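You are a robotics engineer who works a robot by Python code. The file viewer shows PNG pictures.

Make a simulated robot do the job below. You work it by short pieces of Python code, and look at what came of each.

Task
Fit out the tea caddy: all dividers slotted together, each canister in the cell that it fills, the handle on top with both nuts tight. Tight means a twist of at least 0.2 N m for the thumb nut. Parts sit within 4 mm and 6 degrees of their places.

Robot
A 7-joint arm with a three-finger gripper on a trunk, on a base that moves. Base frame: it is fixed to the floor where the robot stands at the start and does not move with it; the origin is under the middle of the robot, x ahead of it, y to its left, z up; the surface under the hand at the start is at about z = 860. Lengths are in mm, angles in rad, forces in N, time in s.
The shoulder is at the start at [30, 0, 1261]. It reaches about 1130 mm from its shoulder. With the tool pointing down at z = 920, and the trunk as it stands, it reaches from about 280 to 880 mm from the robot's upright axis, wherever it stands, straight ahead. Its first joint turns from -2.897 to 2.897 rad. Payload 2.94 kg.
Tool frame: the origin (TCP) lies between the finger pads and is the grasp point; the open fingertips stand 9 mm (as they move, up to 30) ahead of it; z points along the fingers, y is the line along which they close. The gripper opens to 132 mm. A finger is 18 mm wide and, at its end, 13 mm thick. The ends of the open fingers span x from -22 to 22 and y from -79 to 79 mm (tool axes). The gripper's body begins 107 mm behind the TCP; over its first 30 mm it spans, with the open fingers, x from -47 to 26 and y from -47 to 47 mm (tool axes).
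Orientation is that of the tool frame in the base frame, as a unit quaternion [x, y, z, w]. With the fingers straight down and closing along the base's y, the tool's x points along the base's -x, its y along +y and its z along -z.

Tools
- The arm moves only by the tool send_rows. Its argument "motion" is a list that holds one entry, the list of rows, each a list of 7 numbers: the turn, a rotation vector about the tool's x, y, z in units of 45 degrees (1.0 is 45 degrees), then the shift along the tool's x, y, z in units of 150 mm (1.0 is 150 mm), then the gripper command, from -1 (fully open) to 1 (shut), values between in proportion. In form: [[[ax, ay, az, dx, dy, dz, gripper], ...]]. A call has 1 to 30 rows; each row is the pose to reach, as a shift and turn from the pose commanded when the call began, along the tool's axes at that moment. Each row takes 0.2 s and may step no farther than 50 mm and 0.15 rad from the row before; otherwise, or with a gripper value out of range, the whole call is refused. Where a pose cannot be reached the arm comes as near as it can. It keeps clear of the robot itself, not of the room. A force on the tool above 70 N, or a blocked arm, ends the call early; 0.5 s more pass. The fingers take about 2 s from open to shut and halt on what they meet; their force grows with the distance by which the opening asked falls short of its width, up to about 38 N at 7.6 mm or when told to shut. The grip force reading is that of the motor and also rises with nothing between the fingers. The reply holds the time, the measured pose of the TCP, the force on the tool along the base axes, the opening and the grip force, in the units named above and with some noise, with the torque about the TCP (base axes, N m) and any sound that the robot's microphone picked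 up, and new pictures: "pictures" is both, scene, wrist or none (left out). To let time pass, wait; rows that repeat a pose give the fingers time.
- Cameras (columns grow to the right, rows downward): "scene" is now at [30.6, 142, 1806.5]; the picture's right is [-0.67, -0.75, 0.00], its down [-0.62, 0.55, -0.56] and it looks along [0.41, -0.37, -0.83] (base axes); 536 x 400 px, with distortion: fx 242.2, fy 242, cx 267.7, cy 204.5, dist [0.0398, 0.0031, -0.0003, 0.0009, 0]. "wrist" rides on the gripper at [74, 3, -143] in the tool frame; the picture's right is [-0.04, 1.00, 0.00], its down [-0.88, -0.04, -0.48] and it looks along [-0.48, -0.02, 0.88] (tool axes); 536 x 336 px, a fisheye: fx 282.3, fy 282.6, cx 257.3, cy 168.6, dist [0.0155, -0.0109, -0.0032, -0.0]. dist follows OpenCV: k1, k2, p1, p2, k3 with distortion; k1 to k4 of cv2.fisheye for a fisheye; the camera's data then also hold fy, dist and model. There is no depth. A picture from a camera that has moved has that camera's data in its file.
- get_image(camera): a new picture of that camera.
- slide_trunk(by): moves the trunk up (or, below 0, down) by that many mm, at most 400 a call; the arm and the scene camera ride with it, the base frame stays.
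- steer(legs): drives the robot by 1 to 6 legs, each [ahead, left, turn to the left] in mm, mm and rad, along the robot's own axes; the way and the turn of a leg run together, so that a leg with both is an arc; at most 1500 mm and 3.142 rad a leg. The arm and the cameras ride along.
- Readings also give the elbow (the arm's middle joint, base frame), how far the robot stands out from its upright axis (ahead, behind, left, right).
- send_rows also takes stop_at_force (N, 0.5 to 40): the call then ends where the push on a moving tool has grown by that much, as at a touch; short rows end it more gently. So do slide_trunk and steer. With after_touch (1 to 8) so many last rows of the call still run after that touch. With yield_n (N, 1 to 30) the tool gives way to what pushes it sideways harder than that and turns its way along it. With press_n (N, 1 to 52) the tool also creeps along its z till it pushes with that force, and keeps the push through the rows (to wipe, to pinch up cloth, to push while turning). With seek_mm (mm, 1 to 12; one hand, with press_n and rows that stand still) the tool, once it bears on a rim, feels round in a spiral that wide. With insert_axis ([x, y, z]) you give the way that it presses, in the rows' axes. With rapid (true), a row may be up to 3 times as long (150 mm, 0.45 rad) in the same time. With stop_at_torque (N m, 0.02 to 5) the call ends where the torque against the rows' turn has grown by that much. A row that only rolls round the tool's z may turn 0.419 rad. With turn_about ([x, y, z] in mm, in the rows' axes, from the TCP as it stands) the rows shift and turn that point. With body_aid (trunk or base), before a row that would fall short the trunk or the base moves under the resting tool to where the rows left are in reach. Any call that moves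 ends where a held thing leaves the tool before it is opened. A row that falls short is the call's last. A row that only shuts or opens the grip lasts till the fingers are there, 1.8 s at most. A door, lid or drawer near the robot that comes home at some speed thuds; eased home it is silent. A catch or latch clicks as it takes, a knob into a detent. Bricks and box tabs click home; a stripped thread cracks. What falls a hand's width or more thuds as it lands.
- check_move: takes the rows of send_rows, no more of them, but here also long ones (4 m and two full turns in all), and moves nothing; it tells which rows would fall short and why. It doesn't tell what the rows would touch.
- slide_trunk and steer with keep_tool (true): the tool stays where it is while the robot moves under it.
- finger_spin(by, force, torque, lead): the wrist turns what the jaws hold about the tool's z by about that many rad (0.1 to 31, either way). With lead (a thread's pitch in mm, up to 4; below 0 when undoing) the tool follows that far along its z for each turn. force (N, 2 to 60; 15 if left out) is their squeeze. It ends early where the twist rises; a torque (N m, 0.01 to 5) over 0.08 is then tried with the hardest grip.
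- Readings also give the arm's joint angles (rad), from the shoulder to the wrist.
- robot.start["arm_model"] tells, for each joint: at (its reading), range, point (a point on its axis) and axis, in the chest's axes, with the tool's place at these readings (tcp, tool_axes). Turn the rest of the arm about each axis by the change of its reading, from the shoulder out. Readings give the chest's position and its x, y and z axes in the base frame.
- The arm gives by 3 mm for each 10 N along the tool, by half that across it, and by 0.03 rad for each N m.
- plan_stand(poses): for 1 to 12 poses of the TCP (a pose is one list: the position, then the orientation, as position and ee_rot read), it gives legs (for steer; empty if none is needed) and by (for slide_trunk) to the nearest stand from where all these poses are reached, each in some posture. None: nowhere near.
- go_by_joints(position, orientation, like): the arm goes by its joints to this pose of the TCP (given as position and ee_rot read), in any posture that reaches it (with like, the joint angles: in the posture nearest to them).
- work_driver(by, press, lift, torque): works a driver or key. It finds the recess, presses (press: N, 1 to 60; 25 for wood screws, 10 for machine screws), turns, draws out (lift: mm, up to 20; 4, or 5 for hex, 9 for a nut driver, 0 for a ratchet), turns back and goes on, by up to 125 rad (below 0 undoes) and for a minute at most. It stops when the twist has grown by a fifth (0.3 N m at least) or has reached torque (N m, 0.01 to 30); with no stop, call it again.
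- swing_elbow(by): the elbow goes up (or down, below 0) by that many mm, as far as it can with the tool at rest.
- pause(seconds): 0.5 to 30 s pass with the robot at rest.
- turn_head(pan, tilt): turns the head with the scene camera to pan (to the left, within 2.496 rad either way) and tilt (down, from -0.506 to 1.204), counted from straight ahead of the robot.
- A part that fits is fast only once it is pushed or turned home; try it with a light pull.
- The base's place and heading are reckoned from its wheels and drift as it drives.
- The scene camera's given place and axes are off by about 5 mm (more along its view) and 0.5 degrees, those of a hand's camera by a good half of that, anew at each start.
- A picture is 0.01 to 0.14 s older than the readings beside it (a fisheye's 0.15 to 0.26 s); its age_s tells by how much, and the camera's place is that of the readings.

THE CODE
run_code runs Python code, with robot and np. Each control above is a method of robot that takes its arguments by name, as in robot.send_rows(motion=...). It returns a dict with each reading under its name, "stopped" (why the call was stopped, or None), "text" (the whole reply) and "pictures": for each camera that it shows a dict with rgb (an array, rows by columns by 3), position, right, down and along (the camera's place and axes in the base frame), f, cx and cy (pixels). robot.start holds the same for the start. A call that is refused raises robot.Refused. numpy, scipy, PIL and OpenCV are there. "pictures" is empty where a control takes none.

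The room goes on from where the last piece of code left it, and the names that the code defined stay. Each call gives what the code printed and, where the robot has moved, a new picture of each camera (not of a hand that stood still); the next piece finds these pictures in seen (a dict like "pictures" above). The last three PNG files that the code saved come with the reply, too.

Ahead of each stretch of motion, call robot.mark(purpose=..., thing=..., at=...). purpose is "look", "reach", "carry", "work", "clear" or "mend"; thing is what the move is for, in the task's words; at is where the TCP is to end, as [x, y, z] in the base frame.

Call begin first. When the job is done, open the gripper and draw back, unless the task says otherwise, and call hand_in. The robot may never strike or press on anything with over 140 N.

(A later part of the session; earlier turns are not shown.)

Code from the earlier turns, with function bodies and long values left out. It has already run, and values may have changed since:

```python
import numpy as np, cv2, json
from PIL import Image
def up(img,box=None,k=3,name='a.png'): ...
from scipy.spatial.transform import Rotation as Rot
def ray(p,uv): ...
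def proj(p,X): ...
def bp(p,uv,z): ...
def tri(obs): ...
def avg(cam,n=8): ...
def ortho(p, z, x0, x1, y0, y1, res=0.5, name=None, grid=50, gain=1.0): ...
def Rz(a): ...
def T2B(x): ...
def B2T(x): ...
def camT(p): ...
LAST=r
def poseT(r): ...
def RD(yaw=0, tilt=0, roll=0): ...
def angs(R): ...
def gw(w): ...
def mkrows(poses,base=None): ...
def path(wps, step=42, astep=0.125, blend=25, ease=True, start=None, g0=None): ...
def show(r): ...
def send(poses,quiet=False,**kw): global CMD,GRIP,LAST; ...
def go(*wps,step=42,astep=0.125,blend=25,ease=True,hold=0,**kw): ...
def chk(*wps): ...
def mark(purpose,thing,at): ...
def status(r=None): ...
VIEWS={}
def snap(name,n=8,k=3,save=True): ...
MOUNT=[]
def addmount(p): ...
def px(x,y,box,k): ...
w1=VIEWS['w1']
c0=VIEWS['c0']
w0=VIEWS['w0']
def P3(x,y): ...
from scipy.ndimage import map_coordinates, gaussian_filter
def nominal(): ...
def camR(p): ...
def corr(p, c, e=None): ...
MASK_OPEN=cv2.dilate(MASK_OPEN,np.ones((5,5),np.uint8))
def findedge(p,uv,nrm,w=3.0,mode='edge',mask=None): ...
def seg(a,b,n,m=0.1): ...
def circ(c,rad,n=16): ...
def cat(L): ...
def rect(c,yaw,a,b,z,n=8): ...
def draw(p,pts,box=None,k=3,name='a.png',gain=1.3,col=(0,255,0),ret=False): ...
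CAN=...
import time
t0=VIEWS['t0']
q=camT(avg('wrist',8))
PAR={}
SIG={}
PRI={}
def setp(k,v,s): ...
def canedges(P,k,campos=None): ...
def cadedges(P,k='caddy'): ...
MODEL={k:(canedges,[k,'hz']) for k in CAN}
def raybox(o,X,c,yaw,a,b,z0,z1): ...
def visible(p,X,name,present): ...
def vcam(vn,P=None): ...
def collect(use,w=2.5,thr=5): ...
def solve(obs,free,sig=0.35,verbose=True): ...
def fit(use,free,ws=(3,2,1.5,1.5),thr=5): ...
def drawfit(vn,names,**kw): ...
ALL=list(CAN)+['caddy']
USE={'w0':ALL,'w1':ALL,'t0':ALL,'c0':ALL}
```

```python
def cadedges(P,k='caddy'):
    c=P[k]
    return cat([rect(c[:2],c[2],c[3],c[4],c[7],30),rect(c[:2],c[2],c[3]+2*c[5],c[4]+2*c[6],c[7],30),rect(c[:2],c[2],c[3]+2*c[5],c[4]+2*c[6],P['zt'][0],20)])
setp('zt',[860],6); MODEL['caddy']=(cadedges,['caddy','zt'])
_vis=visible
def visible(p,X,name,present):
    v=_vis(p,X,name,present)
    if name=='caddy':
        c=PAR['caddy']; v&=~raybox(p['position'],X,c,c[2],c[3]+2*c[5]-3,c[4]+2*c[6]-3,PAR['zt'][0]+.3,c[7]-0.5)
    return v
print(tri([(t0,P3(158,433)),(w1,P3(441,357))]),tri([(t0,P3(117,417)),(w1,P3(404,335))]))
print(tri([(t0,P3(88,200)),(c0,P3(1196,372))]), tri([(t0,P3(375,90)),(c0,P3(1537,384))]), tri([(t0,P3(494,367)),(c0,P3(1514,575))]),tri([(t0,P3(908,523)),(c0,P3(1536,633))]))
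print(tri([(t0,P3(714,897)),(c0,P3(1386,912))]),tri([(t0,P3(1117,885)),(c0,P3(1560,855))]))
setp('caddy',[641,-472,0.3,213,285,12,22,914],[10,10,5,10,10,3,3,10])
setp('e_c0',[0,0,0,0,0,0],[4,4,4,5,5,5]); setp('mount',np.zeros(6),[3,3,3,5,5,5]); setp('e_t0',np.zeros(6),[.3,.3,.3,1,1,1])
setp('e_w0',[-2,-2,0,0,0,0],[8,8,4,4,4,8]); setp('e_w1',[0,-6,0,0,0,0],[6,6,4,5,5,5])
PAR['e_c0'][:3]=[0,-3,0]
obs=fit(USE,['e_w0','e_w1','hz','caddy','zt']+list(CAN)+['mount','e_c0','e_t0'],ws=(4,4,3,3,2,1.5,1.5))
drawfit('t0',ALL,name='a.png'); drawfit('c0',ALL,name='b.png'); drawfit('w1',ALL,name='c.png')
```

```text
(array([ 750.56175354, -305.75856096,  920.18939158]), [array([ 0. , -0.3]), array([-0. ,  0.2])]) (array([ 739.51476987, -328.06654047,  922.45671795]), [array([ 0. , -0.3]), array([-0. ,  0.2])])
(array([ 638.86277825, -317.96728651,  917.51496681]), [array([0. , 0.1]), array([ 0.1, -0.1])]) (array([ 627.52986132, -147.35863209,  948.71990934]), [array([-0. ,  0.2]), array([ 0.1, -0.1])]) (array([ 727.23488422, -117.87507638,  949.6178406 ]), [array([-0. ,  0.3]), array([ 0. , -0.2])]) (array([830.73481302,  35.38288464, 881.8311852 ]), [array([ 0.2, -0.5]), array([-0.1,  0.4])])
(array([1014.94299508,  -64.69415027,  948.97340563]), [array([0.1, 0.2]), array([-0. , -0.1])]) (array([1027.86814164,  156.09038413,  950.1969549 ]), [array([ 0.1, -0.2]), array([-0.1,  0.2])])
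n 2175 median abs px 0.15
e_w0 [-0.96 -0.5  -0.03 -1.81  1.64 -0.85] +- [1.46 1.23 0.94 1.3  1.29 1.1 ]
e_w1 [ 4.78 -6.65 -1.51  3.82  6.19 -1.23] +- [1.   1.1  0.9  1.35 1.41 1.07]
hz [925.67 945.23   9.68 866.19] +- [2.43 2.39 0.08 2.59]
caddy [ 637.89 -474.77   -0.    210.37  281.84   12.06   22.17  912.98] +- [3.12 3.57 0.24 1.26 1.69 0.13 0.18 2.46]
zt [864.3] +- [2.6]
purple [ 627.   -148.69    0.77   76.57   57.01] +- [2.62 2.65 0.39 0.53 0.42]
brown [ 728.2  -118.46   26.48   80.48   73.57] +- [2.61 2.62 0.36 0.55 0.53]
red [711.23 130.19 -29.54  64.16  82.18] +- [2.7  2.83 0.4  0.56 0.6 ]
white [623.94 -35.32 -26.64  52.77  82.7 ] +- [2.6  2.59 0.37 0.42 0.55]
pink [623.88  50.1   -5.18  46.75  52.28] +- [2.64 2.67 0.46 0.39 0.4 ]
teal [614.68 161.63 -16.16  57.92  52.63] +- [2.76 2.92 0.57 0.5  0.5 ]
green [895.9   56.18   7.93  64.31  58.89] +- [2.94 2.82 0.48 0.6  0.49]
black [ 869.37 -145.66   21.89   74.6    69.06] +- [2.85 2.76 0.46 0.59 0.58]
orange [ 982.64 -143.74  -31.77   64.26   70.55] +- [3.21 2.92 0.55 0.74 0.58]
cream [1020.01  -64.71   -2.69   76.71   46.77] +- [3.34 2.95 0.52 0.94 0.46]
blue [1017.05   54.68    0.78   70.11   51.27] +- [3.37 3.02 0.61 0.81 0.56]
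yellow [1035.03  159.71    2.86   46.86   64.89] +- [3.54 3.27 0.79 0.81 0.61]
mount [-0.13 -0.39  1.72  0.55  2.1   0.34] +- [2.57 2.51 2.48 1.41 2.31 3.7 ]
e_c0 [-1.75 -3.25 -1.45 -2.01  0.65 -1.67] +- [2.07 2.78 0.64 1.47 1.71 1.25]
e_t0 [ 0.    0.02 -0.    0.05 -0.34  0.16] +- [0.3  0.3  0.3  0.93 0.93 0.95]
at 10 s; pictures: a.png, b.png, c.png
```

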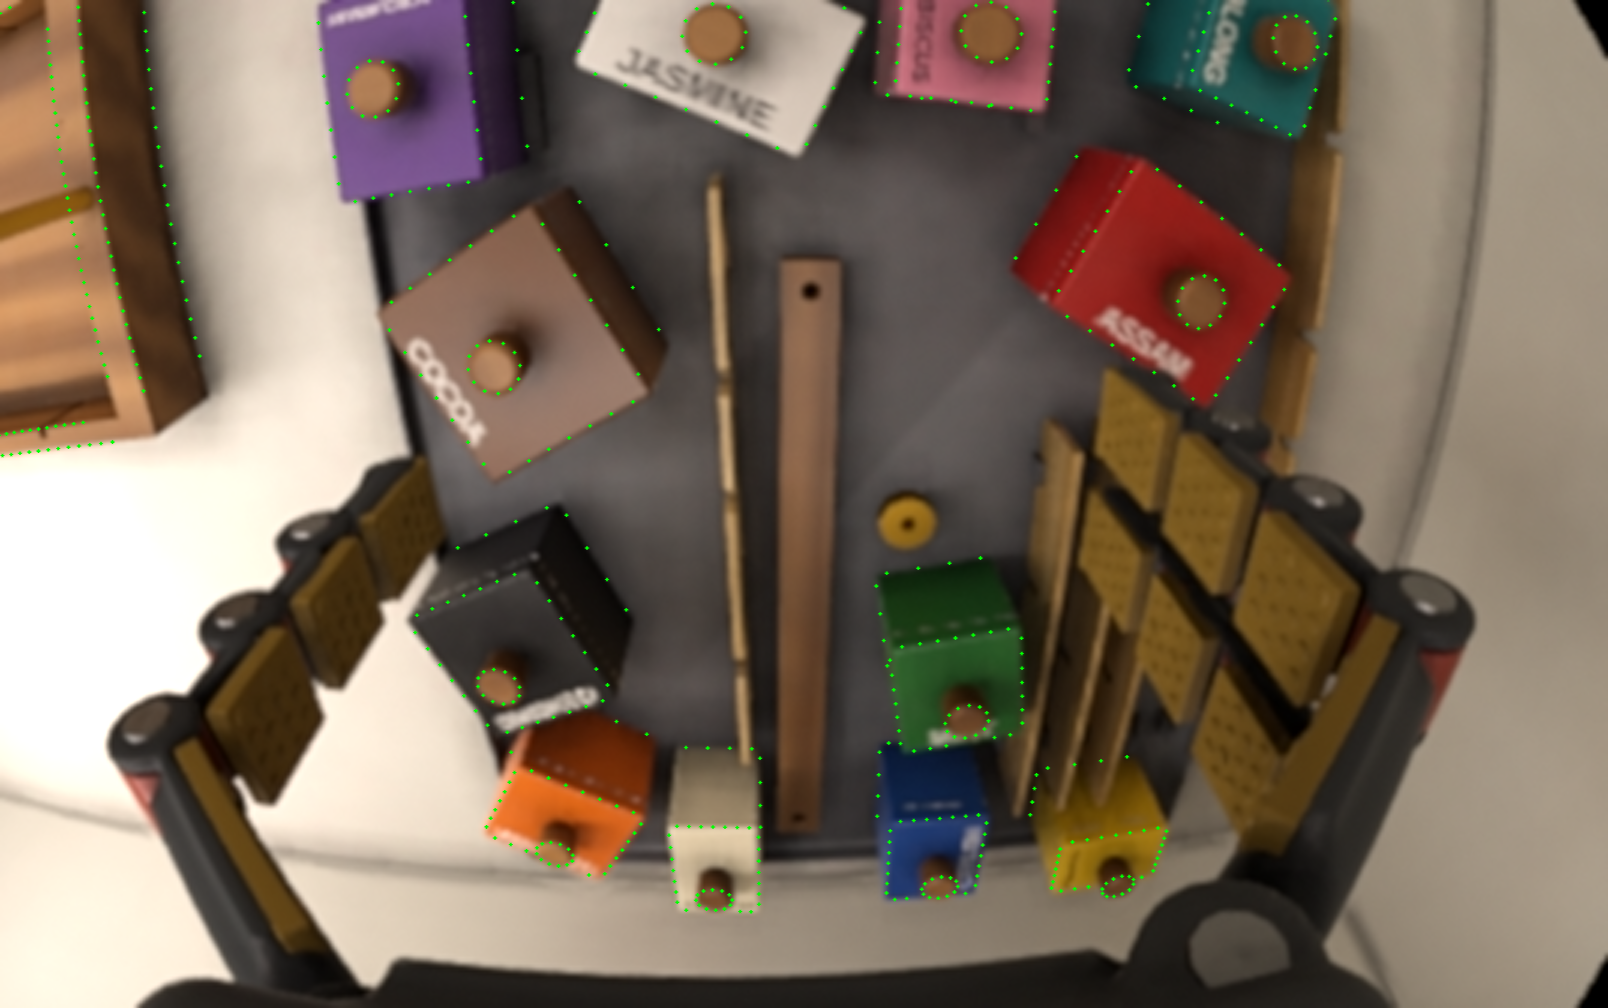

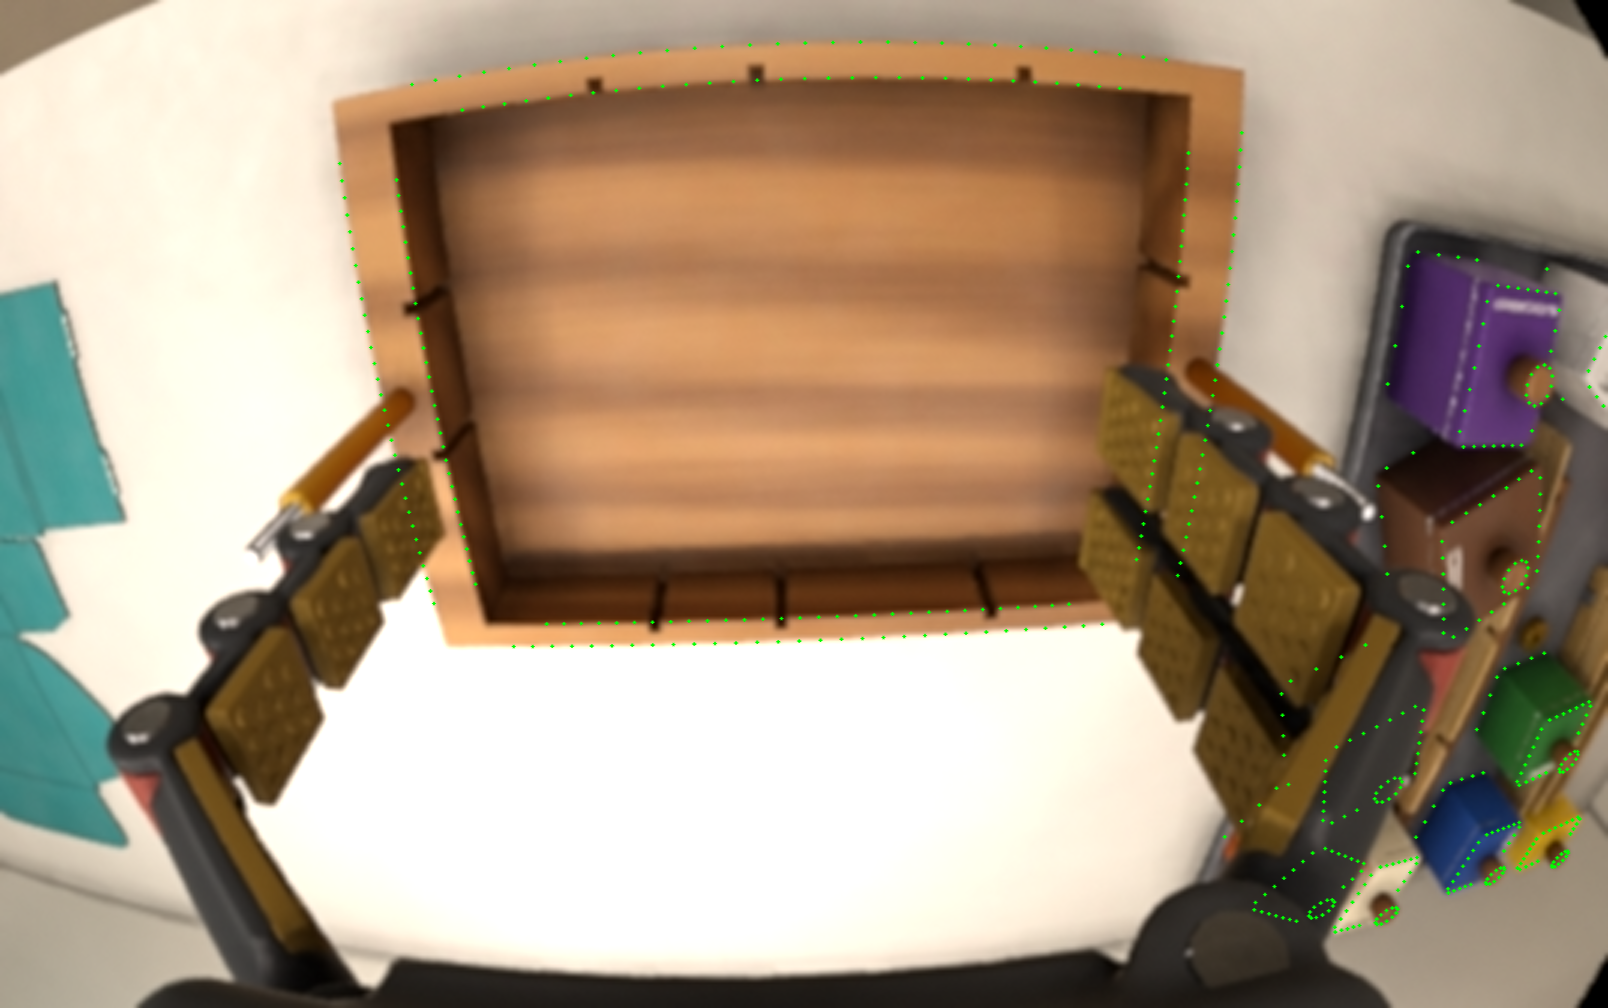

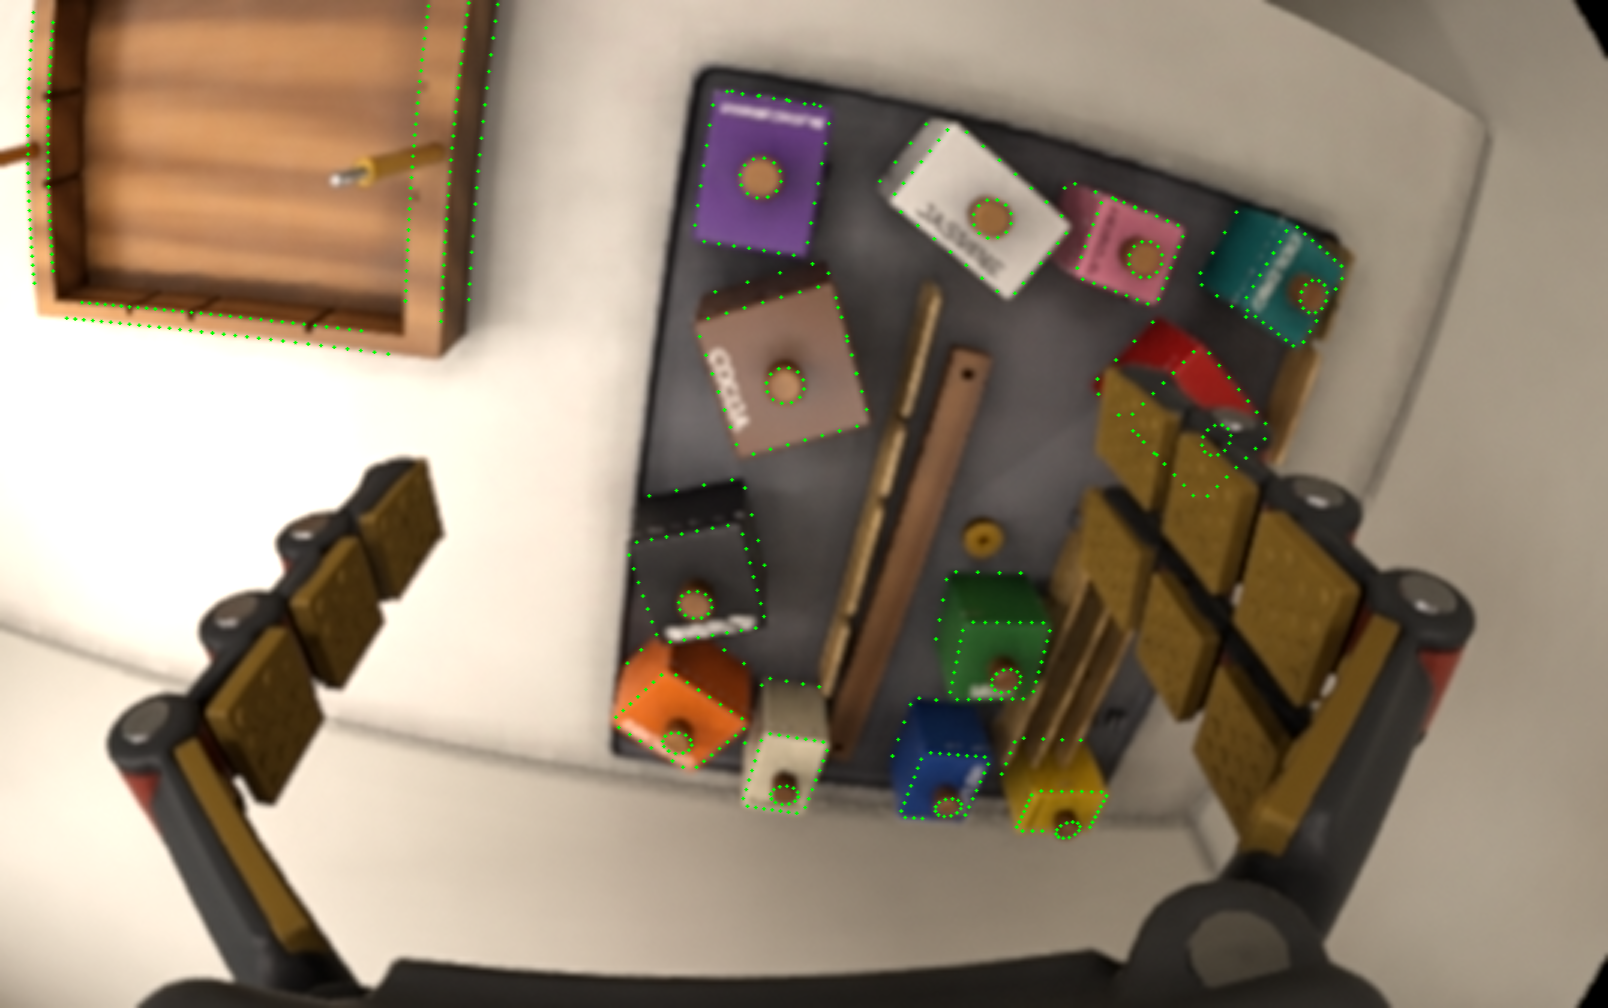

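```python
def vc(vn):
    q=vcam(vn); return q
def sample(p,X,ch=None):
    uv=proj(p,X); im=p['f32'].mean(2) if ch is None else p['f32'][...,ch]
    return map_coordinates(im,[uv[:,1],uv[:,0]],order=3,mode='nearest')
def C2W(x,c=None):
    c=PAR['caddy'] if c is None else c
    x=np.atleast_2d(np.array(x,float)); return x@Rz(np.radians(c[2])).T+np.array([c[0],c[1],c[7]])
def dips(t,y,guess,hw=6):
    out=[]
    for g in guess:
        m=np.abs(t-g)<hw+2; g=t[m][np.argmin(y[m])]
        m=np.abs(t-g)<hw; e=(np.abs(t-g)>hw-1.5)&m; base=np.polyval(np.polyfit(t[e],y[e],1),t[m]); d=np.maximum(base-y[m],0)
        w=np.maximum(d-0.25*d.max(),0); out.append(((t[m]*w).sum()/w.sum(), (d>d.max()/2).sum()*(t[1]-t[0])))
    return np.array(out)
p=vc('c0'); c=PAR['caddy']
t=np.arange(-135,135,0.1)
for s_ in(-1,1):
    y=sample(p,C2W(np.c_[np.full_like(t,s_*(c[3]/2+2.5)),t,0*t])); print('side',s_,dips(t,y,[78,-12,-66]).round(2).tolist())
t=np.arange(-100,100,0.1)
for s_ in(-1,1):
    y=sample(p,C2W(np.c_[t,np.full_like(t,s_*(c[4]/2+2.5)),0*t])); print('end',s_,dips(t,y,[-36,24]).round(2).tolist())
ims=[ortho(vc(v),910,640,1000,-70,-10,0.25,None,grid=20,gain=1.6) for v in('t0','w1','w0')]+[ortho(vc(v),910,560,920,180,240,0.25,None,grid=20,gain=1.6) for v in('t0','w0')]
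Image.fromarray(np.hstack(ims)).save('a.png')
ortho(p,c[7],515,575,-560,-380,0.12,'b.png',grid=10)
```

```text
side -1 [[77.77, 4.8], [-11.83, 4.8], [-65.36, 4.9]]
side 1 [[77.81, 4.9], [-11.92, 4.5], [-65.46, 4.5]]
end -1 [[-35.79, 4.7], [23.95, 4.4]]
end 1 [[-35.88, 4.6], [14.16, 4.2]]
at 10 s; pictures: a.png, b.png
```

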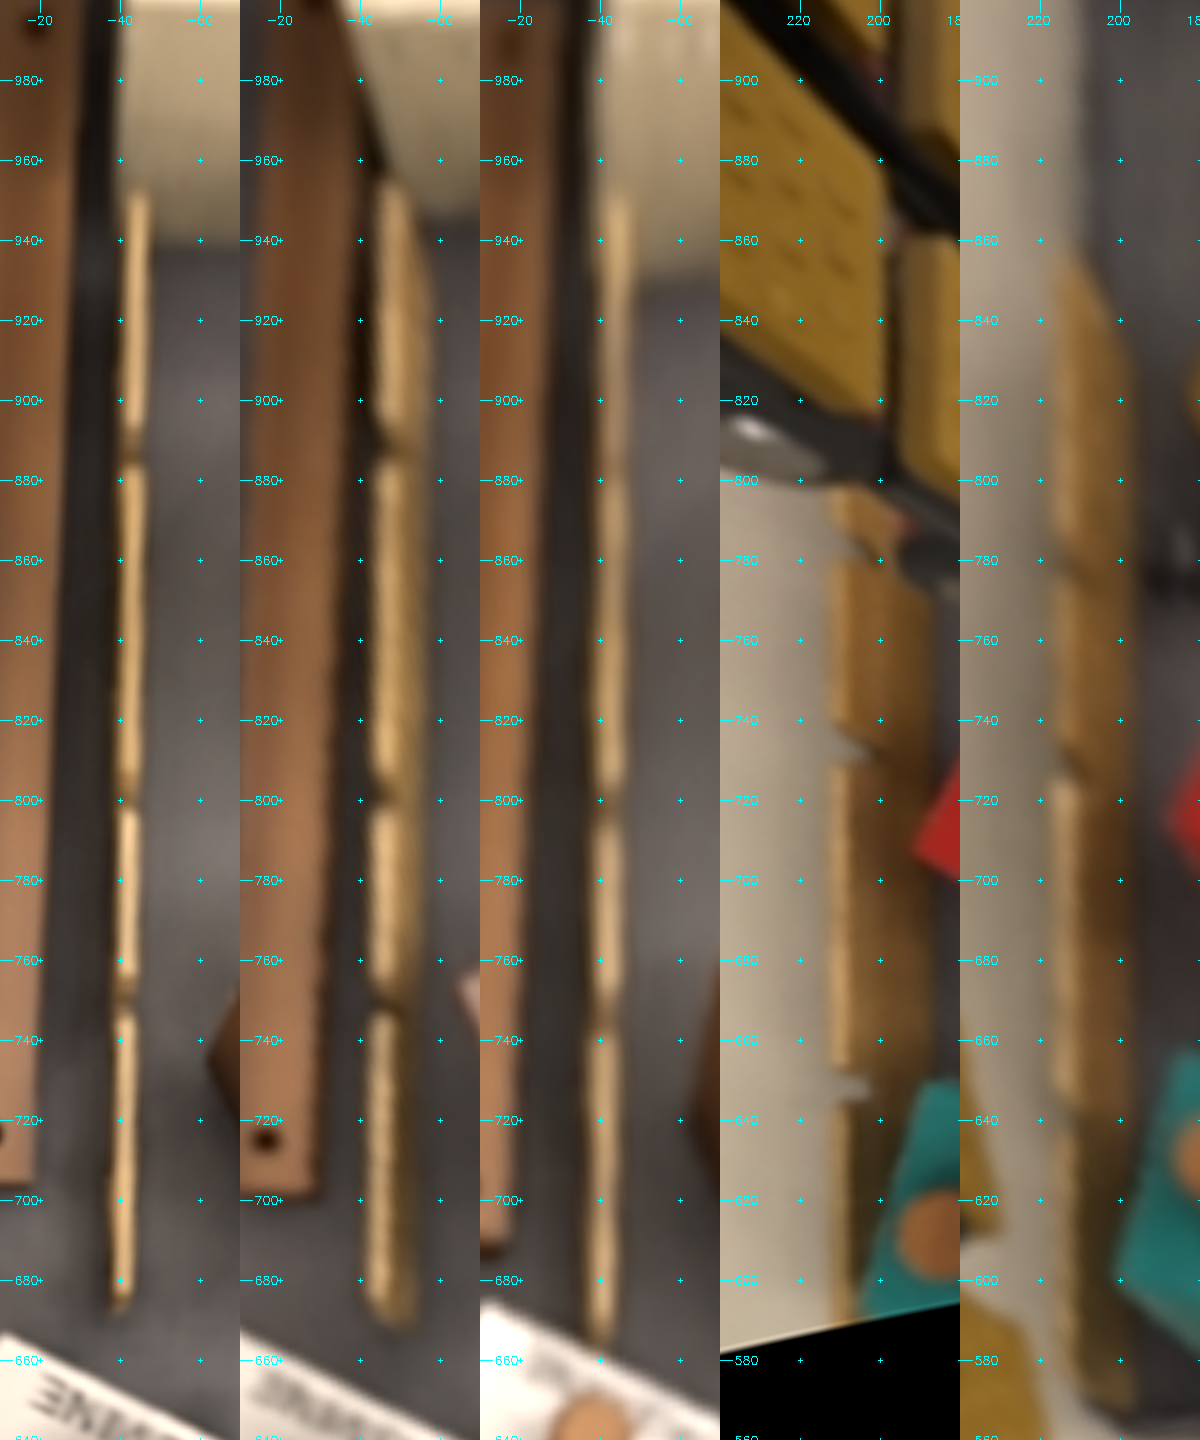

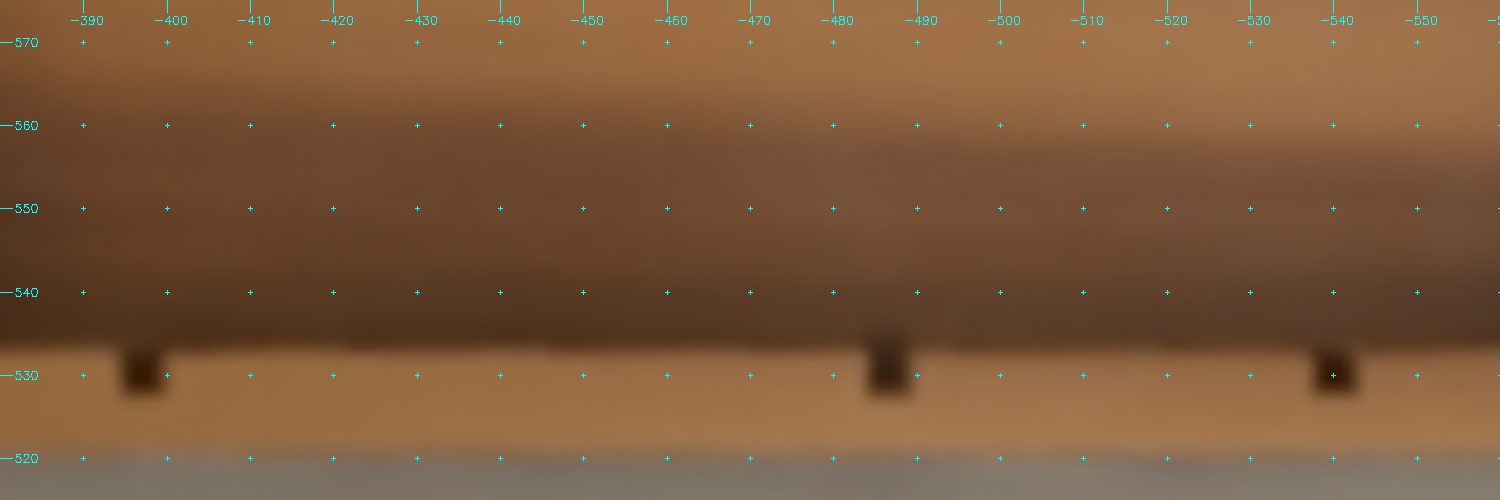

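```python
PRI['caddy'][3:5]=[212,284]; SIG['caddy'][3:5]=0.1; PAR['caddy'][3:5]=[212,284]
DIM={'purple':(77,59),'brown':(83,77),'red':(65,83),'white':(53,83),'pink':(47,53),'teal':(59,53),'green':(65,59),'black':(77,71),'orange':(65,71),'cream':(77,47),'blue':(71,53),'yellow':(47,65)}
SIG['e_c0'][:]=[1.5,1.5,1.5,2,2,2]
obs=fit(USE,['e_w0','e_w1','hz','caddy','zt']+list(CAN)+['mount','e_c0','e_t0'],ws=(2,1.5))
CMD=[poseT(LAST)[0],RD(0.07,-0.33,-0.1)]
mark('reach','first long divider',[818,-43,965])
r=go(([790,-38,1010],RD(-0.7),gw(50)),([818,-43,965],RD(-0.7),gw(30)),step=25,hold=1)
status()
p=snap('d1a'); addmount(p)
```

```text
n 2175 median abs px 0.149
e_w0 [-2.28 -0.03  0.67 -1.92  1.52 -0.9 ] +- [0.78 1.01 0.55 1.23 1.23 1.03]
e_w1 [ 4.69 -6.87 -0.58  3.62  6.22 -0.99] +- [0.85 0.83 0.42 1.23 1.35 0.97]
hz [924.9  944.58   9.72 865.07] +- [2.28 2.28 0.06 2.29]
caddy [ 638.36 -477.41    0.08  211.97  283.98   12.09   22.28  912.17] +- [2.8  2.6  0.16 0.09 0.1  0.1  0.13 2.28]
zt [863.28] +- [2.31]
purple [ 626.92 -149.18    0.84   77.06   57.34] +- [2.59 2.59 0.34 0.28 0.27]
brown [ 728.69 -118.62   26.58   80.95   74.02] +- [2.58 2.59 0.31 0.3  0.31]
red [711.21 131.38 -29.45  64.52  82.63] +- [2.64 2.61 0.36 0.42 0.36]
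white [623.68 -35.16 -26.56  53.11  83.16] +- [2.58 2.58 0.32 0.29 0.28]
pink [623.5   50.72  -5.11  47.03  52.56] +- [2.6  2.59 0.43 0.29 0.27]
teal [614.06 162.84 -16.06  58.24  52.94] +- [2.66 2.62 0.54 0.38 0.39]
green [897.08  57.26   8.03  64.68  59.24] +- [2.64 2.66 0.44 0.47 0.35]
black [ 870.79 -145.8    21.99   75.04   69.47] +- [2.61 2.64 0.43 0.41 0.42]
orange [ 984.76 -143.74  -31.62   64.69   71.03] +- [2.65 2.72 0.54 0.64 0.42]
cream [1022.35  -64.15   -2.61   77.52   47.06] +- [2.68 2.75 0.48 0.8  0.38]
blue [1018.96   55.94    0.92   70.53   51.61] +- [2.71 2.76 0.58 0.7  0.47]
yellow [1036.84  161.57    2.93   47.16   65.24] +- [2.79 2.81 0.77 0.77 0.48]
mount [-0.03 -0.25  0.85  0.42  2.04 -1.08] +- [2.56 2.5  2.34 1.27 1.74 2.54]
e_c0 [-1.74 -5.84 -0.95 -2.2   0.68 -1.59] +- [1.23 0.66 0.56 1.15 1.29 1.04]
e_t0 [ 0.06  0.24  0.03  0.51 -0.48  0.53] +- [0.3  0.29 0.29 0.88 0.89 0.88]
t 12.1 pos [818.2 -43.8 964.3] ang [-0.86  0.01 -0.11] F [ 0.2 -0.1  0.6] M [-0.04  0.01  0.  ] w 30.5 gf 0.2 stop None
   > joints allow a turn about the tool's z of: [2.793, -3.142]
q [0.065, 0.567, 0.476, 1.396, -0.002, 0.696, 0.171] elbow [ 517.  -90. 1528.] trunk [-325.0, 215.0] base [123.0, -181.7, 0.006]
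at 12 s; pictures: scene, wrist, w.png
```

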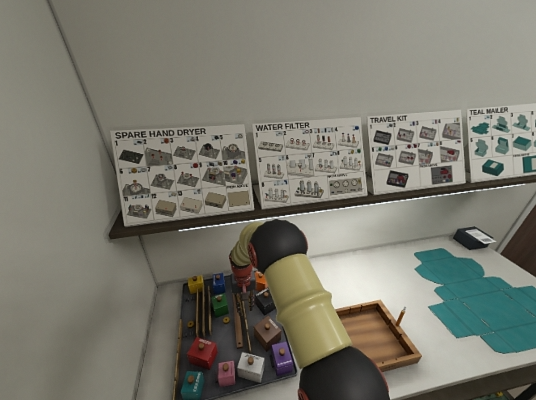

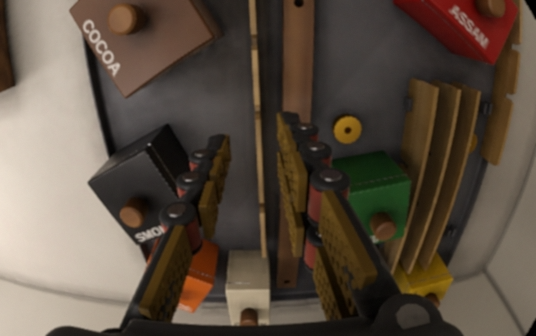

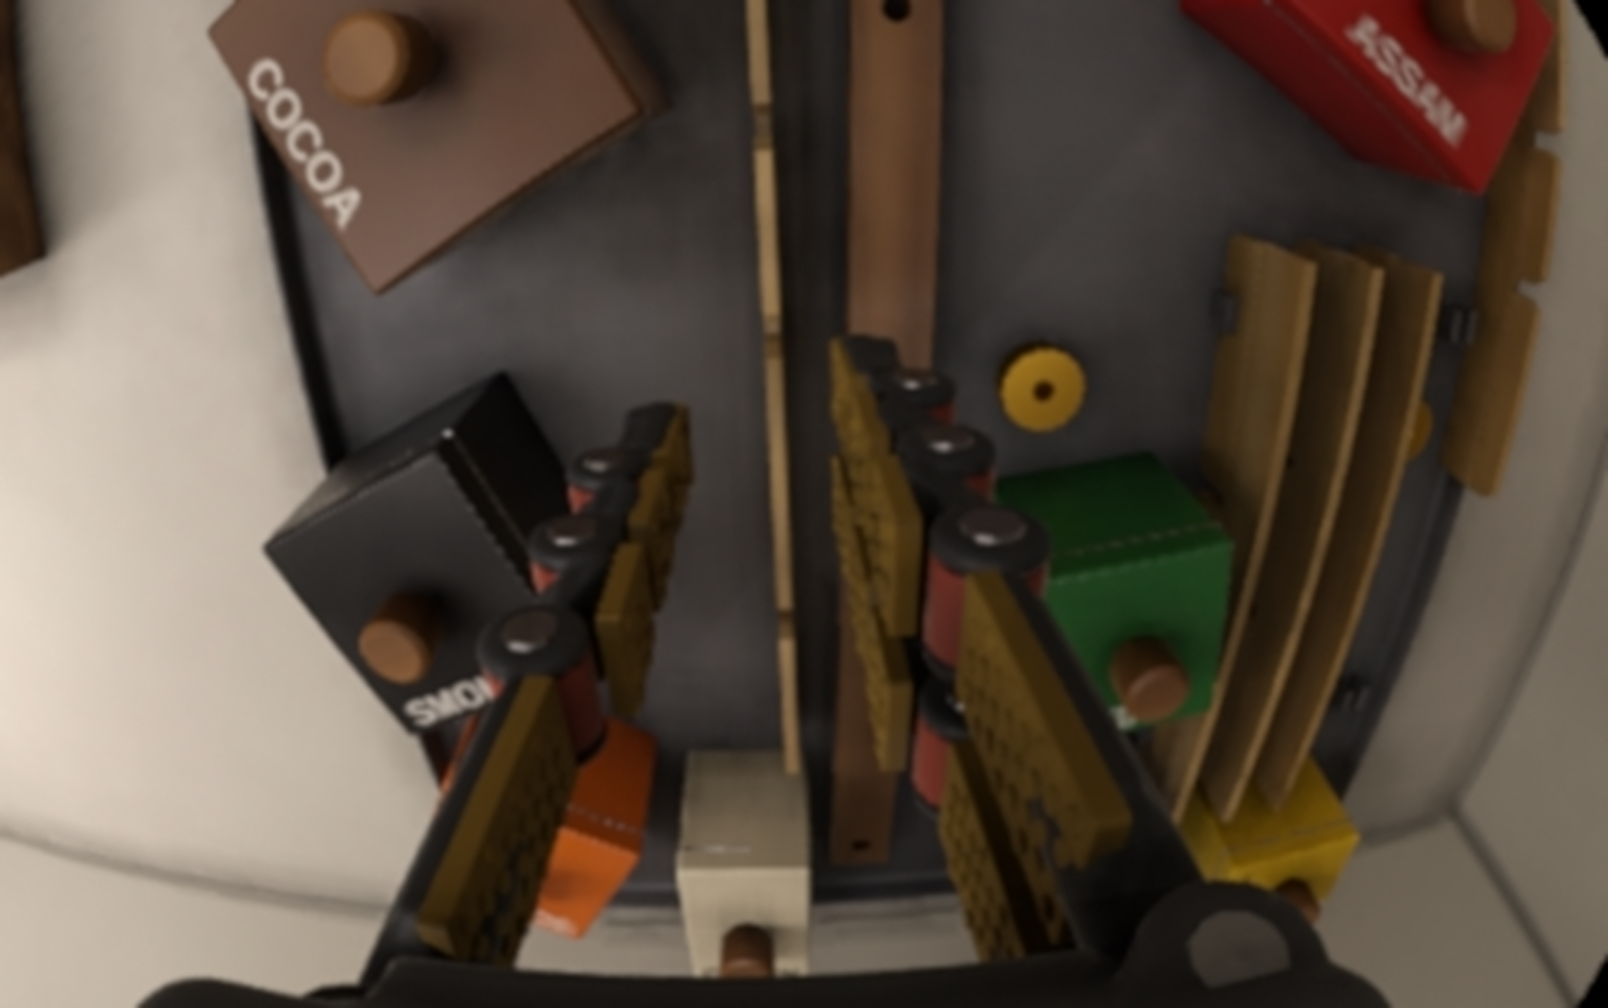

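```python
def mkmask(polys,d=5):
    m=np.zeros((336,536),np.uint8)
    for poly in polys: cv2.fillPoly(m,[np.round(np.array(poly)/3).astype(np.int32)],1)
    return cv2.dilate(m,np.ones((d,d),np.uint8))
BODY=[(120,1008),(200,975),(390,950),(1110,945),(1140,900),(1200,875),(1290,890),(1330,950),(1410,1008)]
MASK30=mkmask([BODY,[(625,405),(692,398),(697,480),(660,610),(645,710),(605,735),(520,965),(360,985),(490,690),(475,630),(530,590),(527,530),(570,500),(570,455),(620,440)],
  [(828,335),(898,335),(905,365),(955,375),(958,420),(995,440),(998,500),(1050,525),(1052,590),(1200,880),(1150,960),(975,960),(935,820),(910,790),(875,770),(830,560)]])
VIEWS['d1a']['mask']=MASK30
# focal scale as an unknown too
setp('fs',[0,0,0],[5,0.5,0.5])
_corr=corr
def vcam(vn,P=None):
    P=P or PAR; q=corr(VIEWS[vn],P['mount'],P.get('e_'+vn)); s_=1+P['fs'][0]*1e-3; q['f']=q['f']*s_; q['fy']=q['fy']*s_; q['cx']=q['cx']+P['fs'][1]; q['cy']=q['cy']+P['fs'][2]; return q
import inspect
def solve(obs,free,sig=0.35,verbose=True,its=3):
    idx={}; n=0
    for k in free: idx[k]=slice(n,n+len(PAR[k])); n+=len(PAR[k])
    x0=np.concatenate([PAR[k] for k in free])
    def res1(P,o,cams):
        vn,k,i,f,nr=o
        if vn not in cams: cams[vn]=vcam(vn,P)
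        return ((proj(cams[vn],MODEL[k][0](P,k)[0][i])-f)*nr).sum(1)/sig
    x=x0.copy(); pri=np.concatenate([PRI[k] for k in free]); sg=np.concatenate([SIG[k] for k in free])
    for it in range(its):
        P=dict(PAR); P.update({k:x[idx[k]] for k in free}); cams={}
        H=np.diag(1/sg**2); g=(x-pri)/sg**2; allr=[]; pc={}
        for o in obs:
            r0=res1(P,o,cams); allr.append(r0); wgt=1/(1+(r0/1.2)**2); ck=['mount','fs','e_'+o[0]]
            deps=[k for k in ck+MODEL[o[1]][1] if k in idx]; cols=[];J=[]
            for k in deps:
                for j in range(len(PAR[k])):
                    Q=dict(P); Q[k]=P[k].copy(); Q[k][j]+=1e-2
                    cc=pc.setdefault((k,j),{}) if k in ck else cams
                    J.append((res1(Q,o,cc)-r0)/1e-2); cols.append(idx[k].start+j)
            if not J: continue
            J=np.array(J).T; H[np.ix_(cols,cols)]+=J.T@(J*wgt[:,None])*0.6; g[cols]+=J.T@(r0*wgt)*0.6
        x=x-np.linalg.solve(H,g)
    C=np.sqrt(np.diag(np.linalg.inv(H)))
    for k in free: PAR[k]=x[idx[k]].copy()
    a=np.concatenate(allr)*sig
    if verbose:
        print('n',len(a),'median abs px',np.median(np.abs(a)).round(3))
        for k in free:
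            if verbose is True or k in verbose: print(k,PAR[k].round(2),'+-',C[idx[k]].round(2))
    return allr
def fit(use,free,ws=(3,2,1.5,1.5),thr=5,show_=True):
    for i,w in enumerate(ws):
        obs=collect(use,w,thr); solve(obs,free,sig=0.35 if w<2.5 else 0.8,verbose=show_ if i==len(ws)-1 else False)
    return obs
# handle and nuts as further landmarks
setp('handle',[880,-22,-2.4,335,25,872,305],[20,10,3,20,5,8,20])
def handedges(P,k):
    c=P[k]; R=Rz(np.radians(c[2])); o=np.array([c[0],c[1],c[5]])
    return cat([rect(c[:2],c[2],c[3],c[4],c[5],12),circ(o+R@[c[6]/2,0,0],P['hole'][0],8),circ(o-R@[c[6]/2,0,0],P['hole'][0],8)])
setp('hole',[3.5],1); MODEL['handle']=(handedges,['handle','hole'])
t0c=vcam('t0'); dc=corr(VIEWS['d1a'],PAR['mount']); w1c=vcam('w1')
h1=tri([(t0c,P3(811,291)),(dc,P3(897,8)),(w1c,P3(968,374))]); h2=tri([(t0c,P3(798,817)),(dc,P3(861,845))]); n1=tri([(t0c,P3(908,524)),(dc,P3(1043,391)),(w1c,P3(984,539))])
print(h1,h2,n1)
print('far end',tri([(t0c,P3(745,765)),(dc,P3(793,773)),(w1c,P3(827,693))]))
print('slot1',tri([(t0c,P3(724,385)),(dc,P3(763,126)),(w1c,P3(902,421))]))
print('slot2',tri([(t0c,P3(730,501)),(dc,P3(773,337)),(w1c,P3(881,503))]))
print('slot3',tri([(t0c,P3(740,668)),(dc,P3(786,616)),(w1c,P3(848,620))]))
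```

```text
(array([725.3780784 ,  -5.23778709, 874.31259168]), [array([0.2, 0.2]), array([-0. , -0.2]), array([-0.1, -0.1])]) (array([1020.13495384,  -18.2263449 ,  887.62838797]), [array([-0.1,  0.1]), array([ 0.1, -0.1])]) (array([835.36817536,  37.58458302, 875.02152743]), [array([ 0.1, -0.2]), array([ 0.1, -0.4]), array([-0.2,  0.3])])
far end (array([959.89620533, -44.36649456, 902.29189576]), [array([ 0.2, -0.3]), array([-0.7, -0.1]), array([0.1, 0.3])])
slot1 (array([756.12880807, -42.08043081, 895.34668358]), [array([-0.1, -1. ]), array([-0.6,  0.7]), array([0.2, 0.5])])
slot2 (array([809.70751699, -42.50324441, 896.29296805]), [array([0.1, 0.2]), array([-0.4,  0.2]), array([ 0.1, -0.2])])
slot3 (array([897.6856551 , -43.42961079, 897.92264093]), [array([ 0.1, -0.6]), array([-0.3,  1.5]), array([ 0.1, -0.2])])
at 12 s; pictures: none, as the robot has not moved
```

```python
setp('handle',[880,-12,-2.4,336,25,873,312],[20,10,3,20,5,8,20])
def divline(P,k):
    c=P[k]; R=Rz(np.radians(c[2])); o=np.array([c[0],c[1],c[3]])
    return cat([seg(o+R@[a,0,0],o+R@[b,0,0],8) for a,b in[(-135,-74),(-58,-20),(-4,70),(86,140)]])
setp('D1',[821.5,-42.7,-0.6,896],[0.01,5,2,3]); MODEL['D1']=(divline,['D1'],'bright')
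setp('e_d1a',np.zeros(6),[.5,.5,.5,1,1,1]); SIG['e_t0'][:3]=.5; SIG['e_c0'][:]=[1,1,1,1.5,1.5,1.5]
SIG['caddy'][3:5]=5
ALL=list(CAN)+['caddy','handle']
USE={'w0':ALL,'w1':ALL,'t0':ALL+['D1'],'c0':list(CAN)+['caddy'],'d1a':ALL+['D1']}
FREE=['e_w0','e_w1','hz','caddy','zt']+list(CAN)+['mount','fs','e_c0','e_t0','e_d1a','handle','hole','D1']
obs=fit(USE,FREE,ws=(4,3,2,1.5,1.5))
drawfit('d1a',ALL+['D1'],name='a.png')
```

```text
n 2593 median abs px 0.146
e_w0 [ 0.16 -0.58 -0.77 -0.57  0.19 -0.34] +- [0.87 0.96 0.63 1.07 1.   0.86]
e_w1 [ 5.54 -5.96 -2.43  4.88  4.96 -0.99] +- [0.76 0.82 0.55 1.06 1.07 0.74]
hz [925.27 944.7    9.82 865.88] +- [1.93 1.93 0.05 1.95]
caddy [ 638.69 -473.03    0.05  209.52  280.83   12.     22.09  912.59] +- [2.65 2.36 0.12 0.46 0.64 0.09 0.12 1.94]
zt [864.01] +- [1.96]
purple [ 630.32 -148.08    1.07   70.23   56.81] +- [2.56 2.25 0.28 0.27 0.24]
brown [ 728.34 -117.78   26.24   80.14   72.76] +- [2.55 2.23 0.21 0.26 0.26]
red [711.39 129.8  -29.54  64.15  81.65] +- [2.6  2.29 0.25 0.27 0.32]
white [624.45 -35.12 -26.62  52.62  82.4 ] +- [2.56 2.25 0.26 0.26 0.27]
pink [624.32  50.04  -5.14  46.61  52.11] +- [2.58 2.26 0.35 0.25 0.24]
teal [615.08 161.25 -16.11  57.75  52.45] +- [2.63 2.32 0.45 0.34 0.34]
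green [895.32  56.35   8.07  63.76  58.79] +- [2.6  2.28 0.32 0.36 0.29]
black [ 868.91 -144.72   21.5    74.41   68.73] +- [2.57 2.25 0.27 0.32 0.29]
orange [ 981.67 -142.84  -31.5    63.9    70.15] +- [2.62 2.29 0.38 0.52 0.34]
cream [1018.93  -64.22   -2.18   76.44   46.22] +- [2.66 2.3  0.36 0.7  0.28]
blue [1015.89   54.87    0.84   69.71   51.1 ] +- [2.68 2.33 0.51 0.6  0.43]
yellow [1033.8   159.55    3.1    46.2    64.59] +- [2.74 2.41 0.58 0.6  0.42]
mount [-0.44 -0.51  2.49  2.64  2.43 -0.27] +- [2.23 2.41 2.1  1.59 1.82 1.94]
fs [0.21 0.12 0.07] +- [0.96 0.41 0.37]
e_c0 [-0.48 -1.57 -1.98 -0.89 -0.63 -1.05] +- [0.89 0.89 0.49 1.07 1.07 0.96]
e_t0 [ 0.44  0.31 -0.5   0.92 -1.8   0.53] +- [0.38 0.38 0.37 0.77 0.74 0.7 ]
e_d1a [-0.35  0.08  0.97 -0.6   2.03  0.04] +- [0.39 0.39 0.37 0.79 0.76 0.71]
handle [878.67 -12.28  -2.33 333.73  24.39 875.27 307.56] +- [2.6  2.25 0.13 0.94 0.18 1.98 0.95]
hole [3.31] +- [0.12]
D1 [821.5  -43.21  -0.68 896.86] +- [0.01 2.24 0.13 2.28]
at 12 s; pictures: a.png
```

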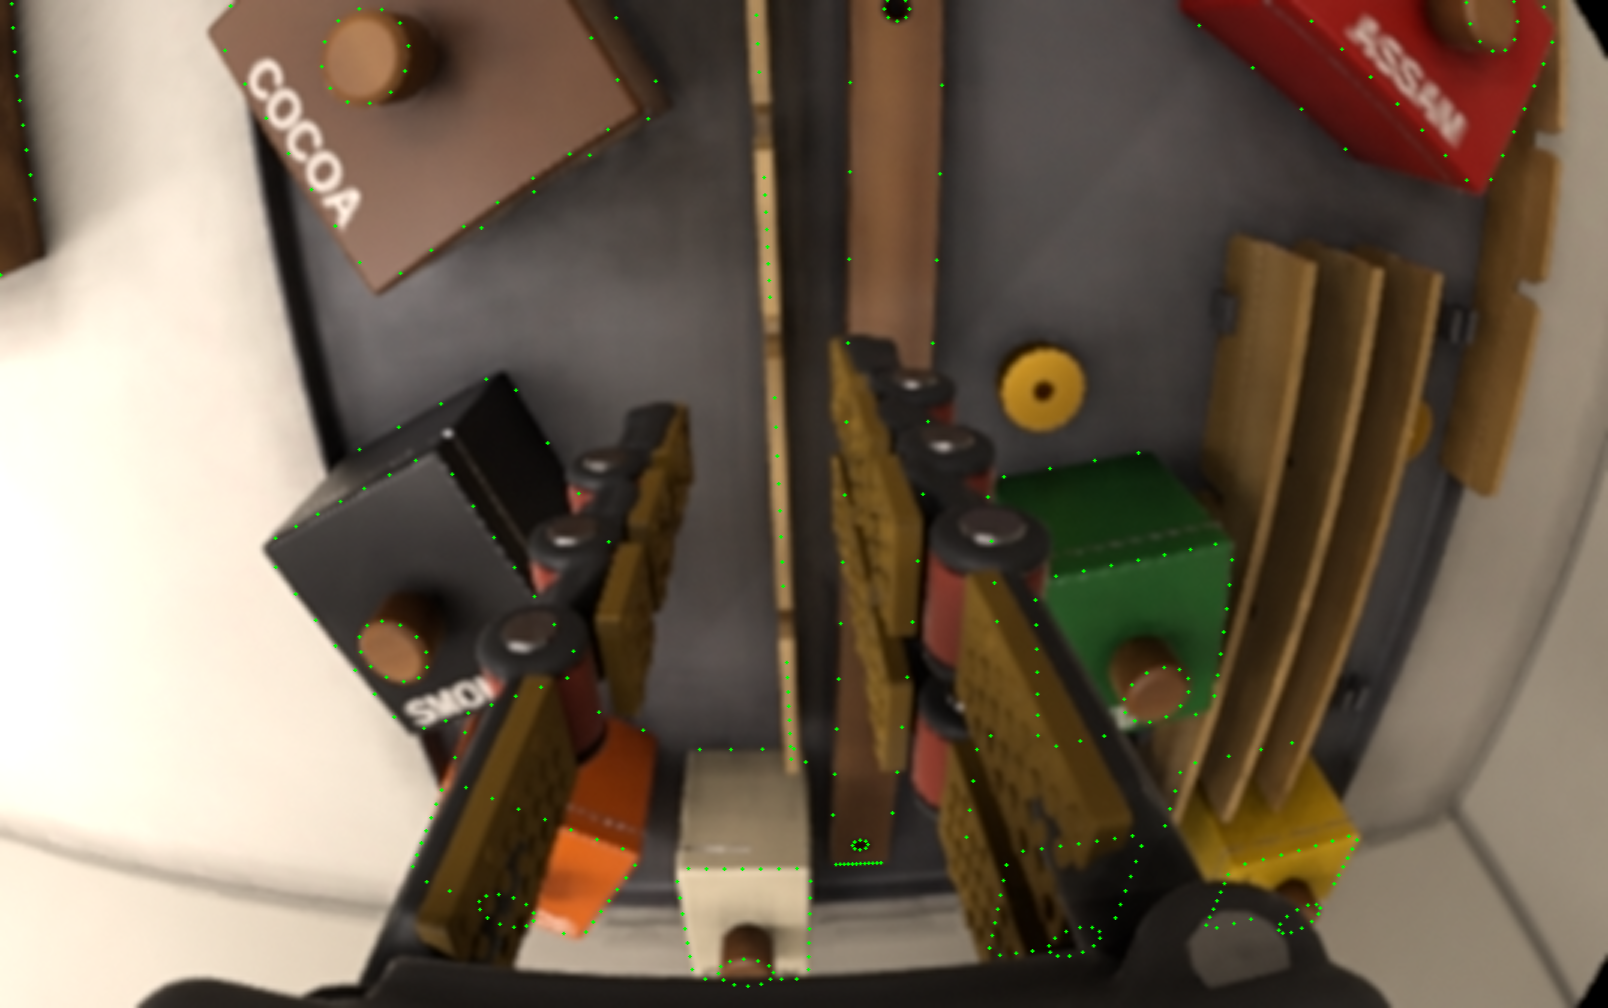

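```python
DIM={k:(a-1,b-1) for k,(a,b) in DIM.items()}
for k in CAN: PAR[k][3:5]=DIM[k]; PRI[k][3:5]=DIM[k]; SIG[k][3:5]=0.4
PAR['purple'][0]=627.2
for m in MOUNT: print(m[0].round(2), Rot.from_matrix(MOUNT[0][1].T@m[1]).as_rotvec().round(4))
MT,MR=nominal(); print(MT,MR.T)
def hand(vn):
    V=VIEWS[vn]; R=camR(V)@MR.T; return V['position']-R@MT,R
def camH(vn):
    # corrected camera in the hand frame
    V=dict(VIEWS[vn]); V['position']=MT; V['right'],V['down'],V['along']=MR.T; V.pop('_R',None); return corr(V,PAR['mount'])
for vn in('c0','t0','d1a'):
    hp,hR=hand(vn); print(vn,hp.round(2),angs(hR).round(2),VIEWS[vn]['tool'][0].round(2),angs(VIEWS[vn]['tool'][1]).round(2))
def onplane(p,uv,ax,val):
    d=ray(p,uv)[0]; return p['position']+d*(val-p['position'][ax])/d[ax]
draw(VIEWS['d1a'],None,box=(190,100,320,220),k=10,name='a.png',gain=2)
draw(VIEWS['c0'],None,box=(90,140,170,240),k=10,name='b.png',gain=1.6)
draw(VIEWS['c0'],None,box=(345,110,445,250),k=8,name='c.png',gain=1.6)
```

```text
[  74.37    3.59 -143.  ] [ 0. -0. -0.]
[  72.99    4.4  -143.1 ] [ 0.007  -0.0004  0.0031]
[  73.01    3.64 -144.07] [ 0.0044  0.0042 -0.0003]
[  74.01    5.28 -143.29] [ 0.0069  0.0018 -0.0003]
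[  72.82    3.77 -143.12] [ 0.003   0.0026 -0.0003]
[  73.44053437    4.13472591 -143.3166599 ] [[-0.0432952   0.99906232  0.00005353]
 [-0.87919861 -0.03807536 -0.47493164]
 [-0.47448427 -0.02060933  0.88002269]]
c0 [ 610.96 -481.93 1061.64] [ 0.17 -0.35  0.07] [ 610.52 -481.84 1060.9 ] [ 0.07 -0.34 -0.04]
t0 [ 715.62  -22.05 1073.58] [ 0.11 -0.48 -0.16] [ 716.56  -23.23 1073.8 ] [ 0.07 -0.33 -0.15]
d1a [819.01 -43.99 964.2 ] [-0.79  0.09 -0.09] [818.21 -43.76 964.3 ] [-0.86  0.01 -0.11]
at 12 s; pictures: a.png, b.png, c.png
```

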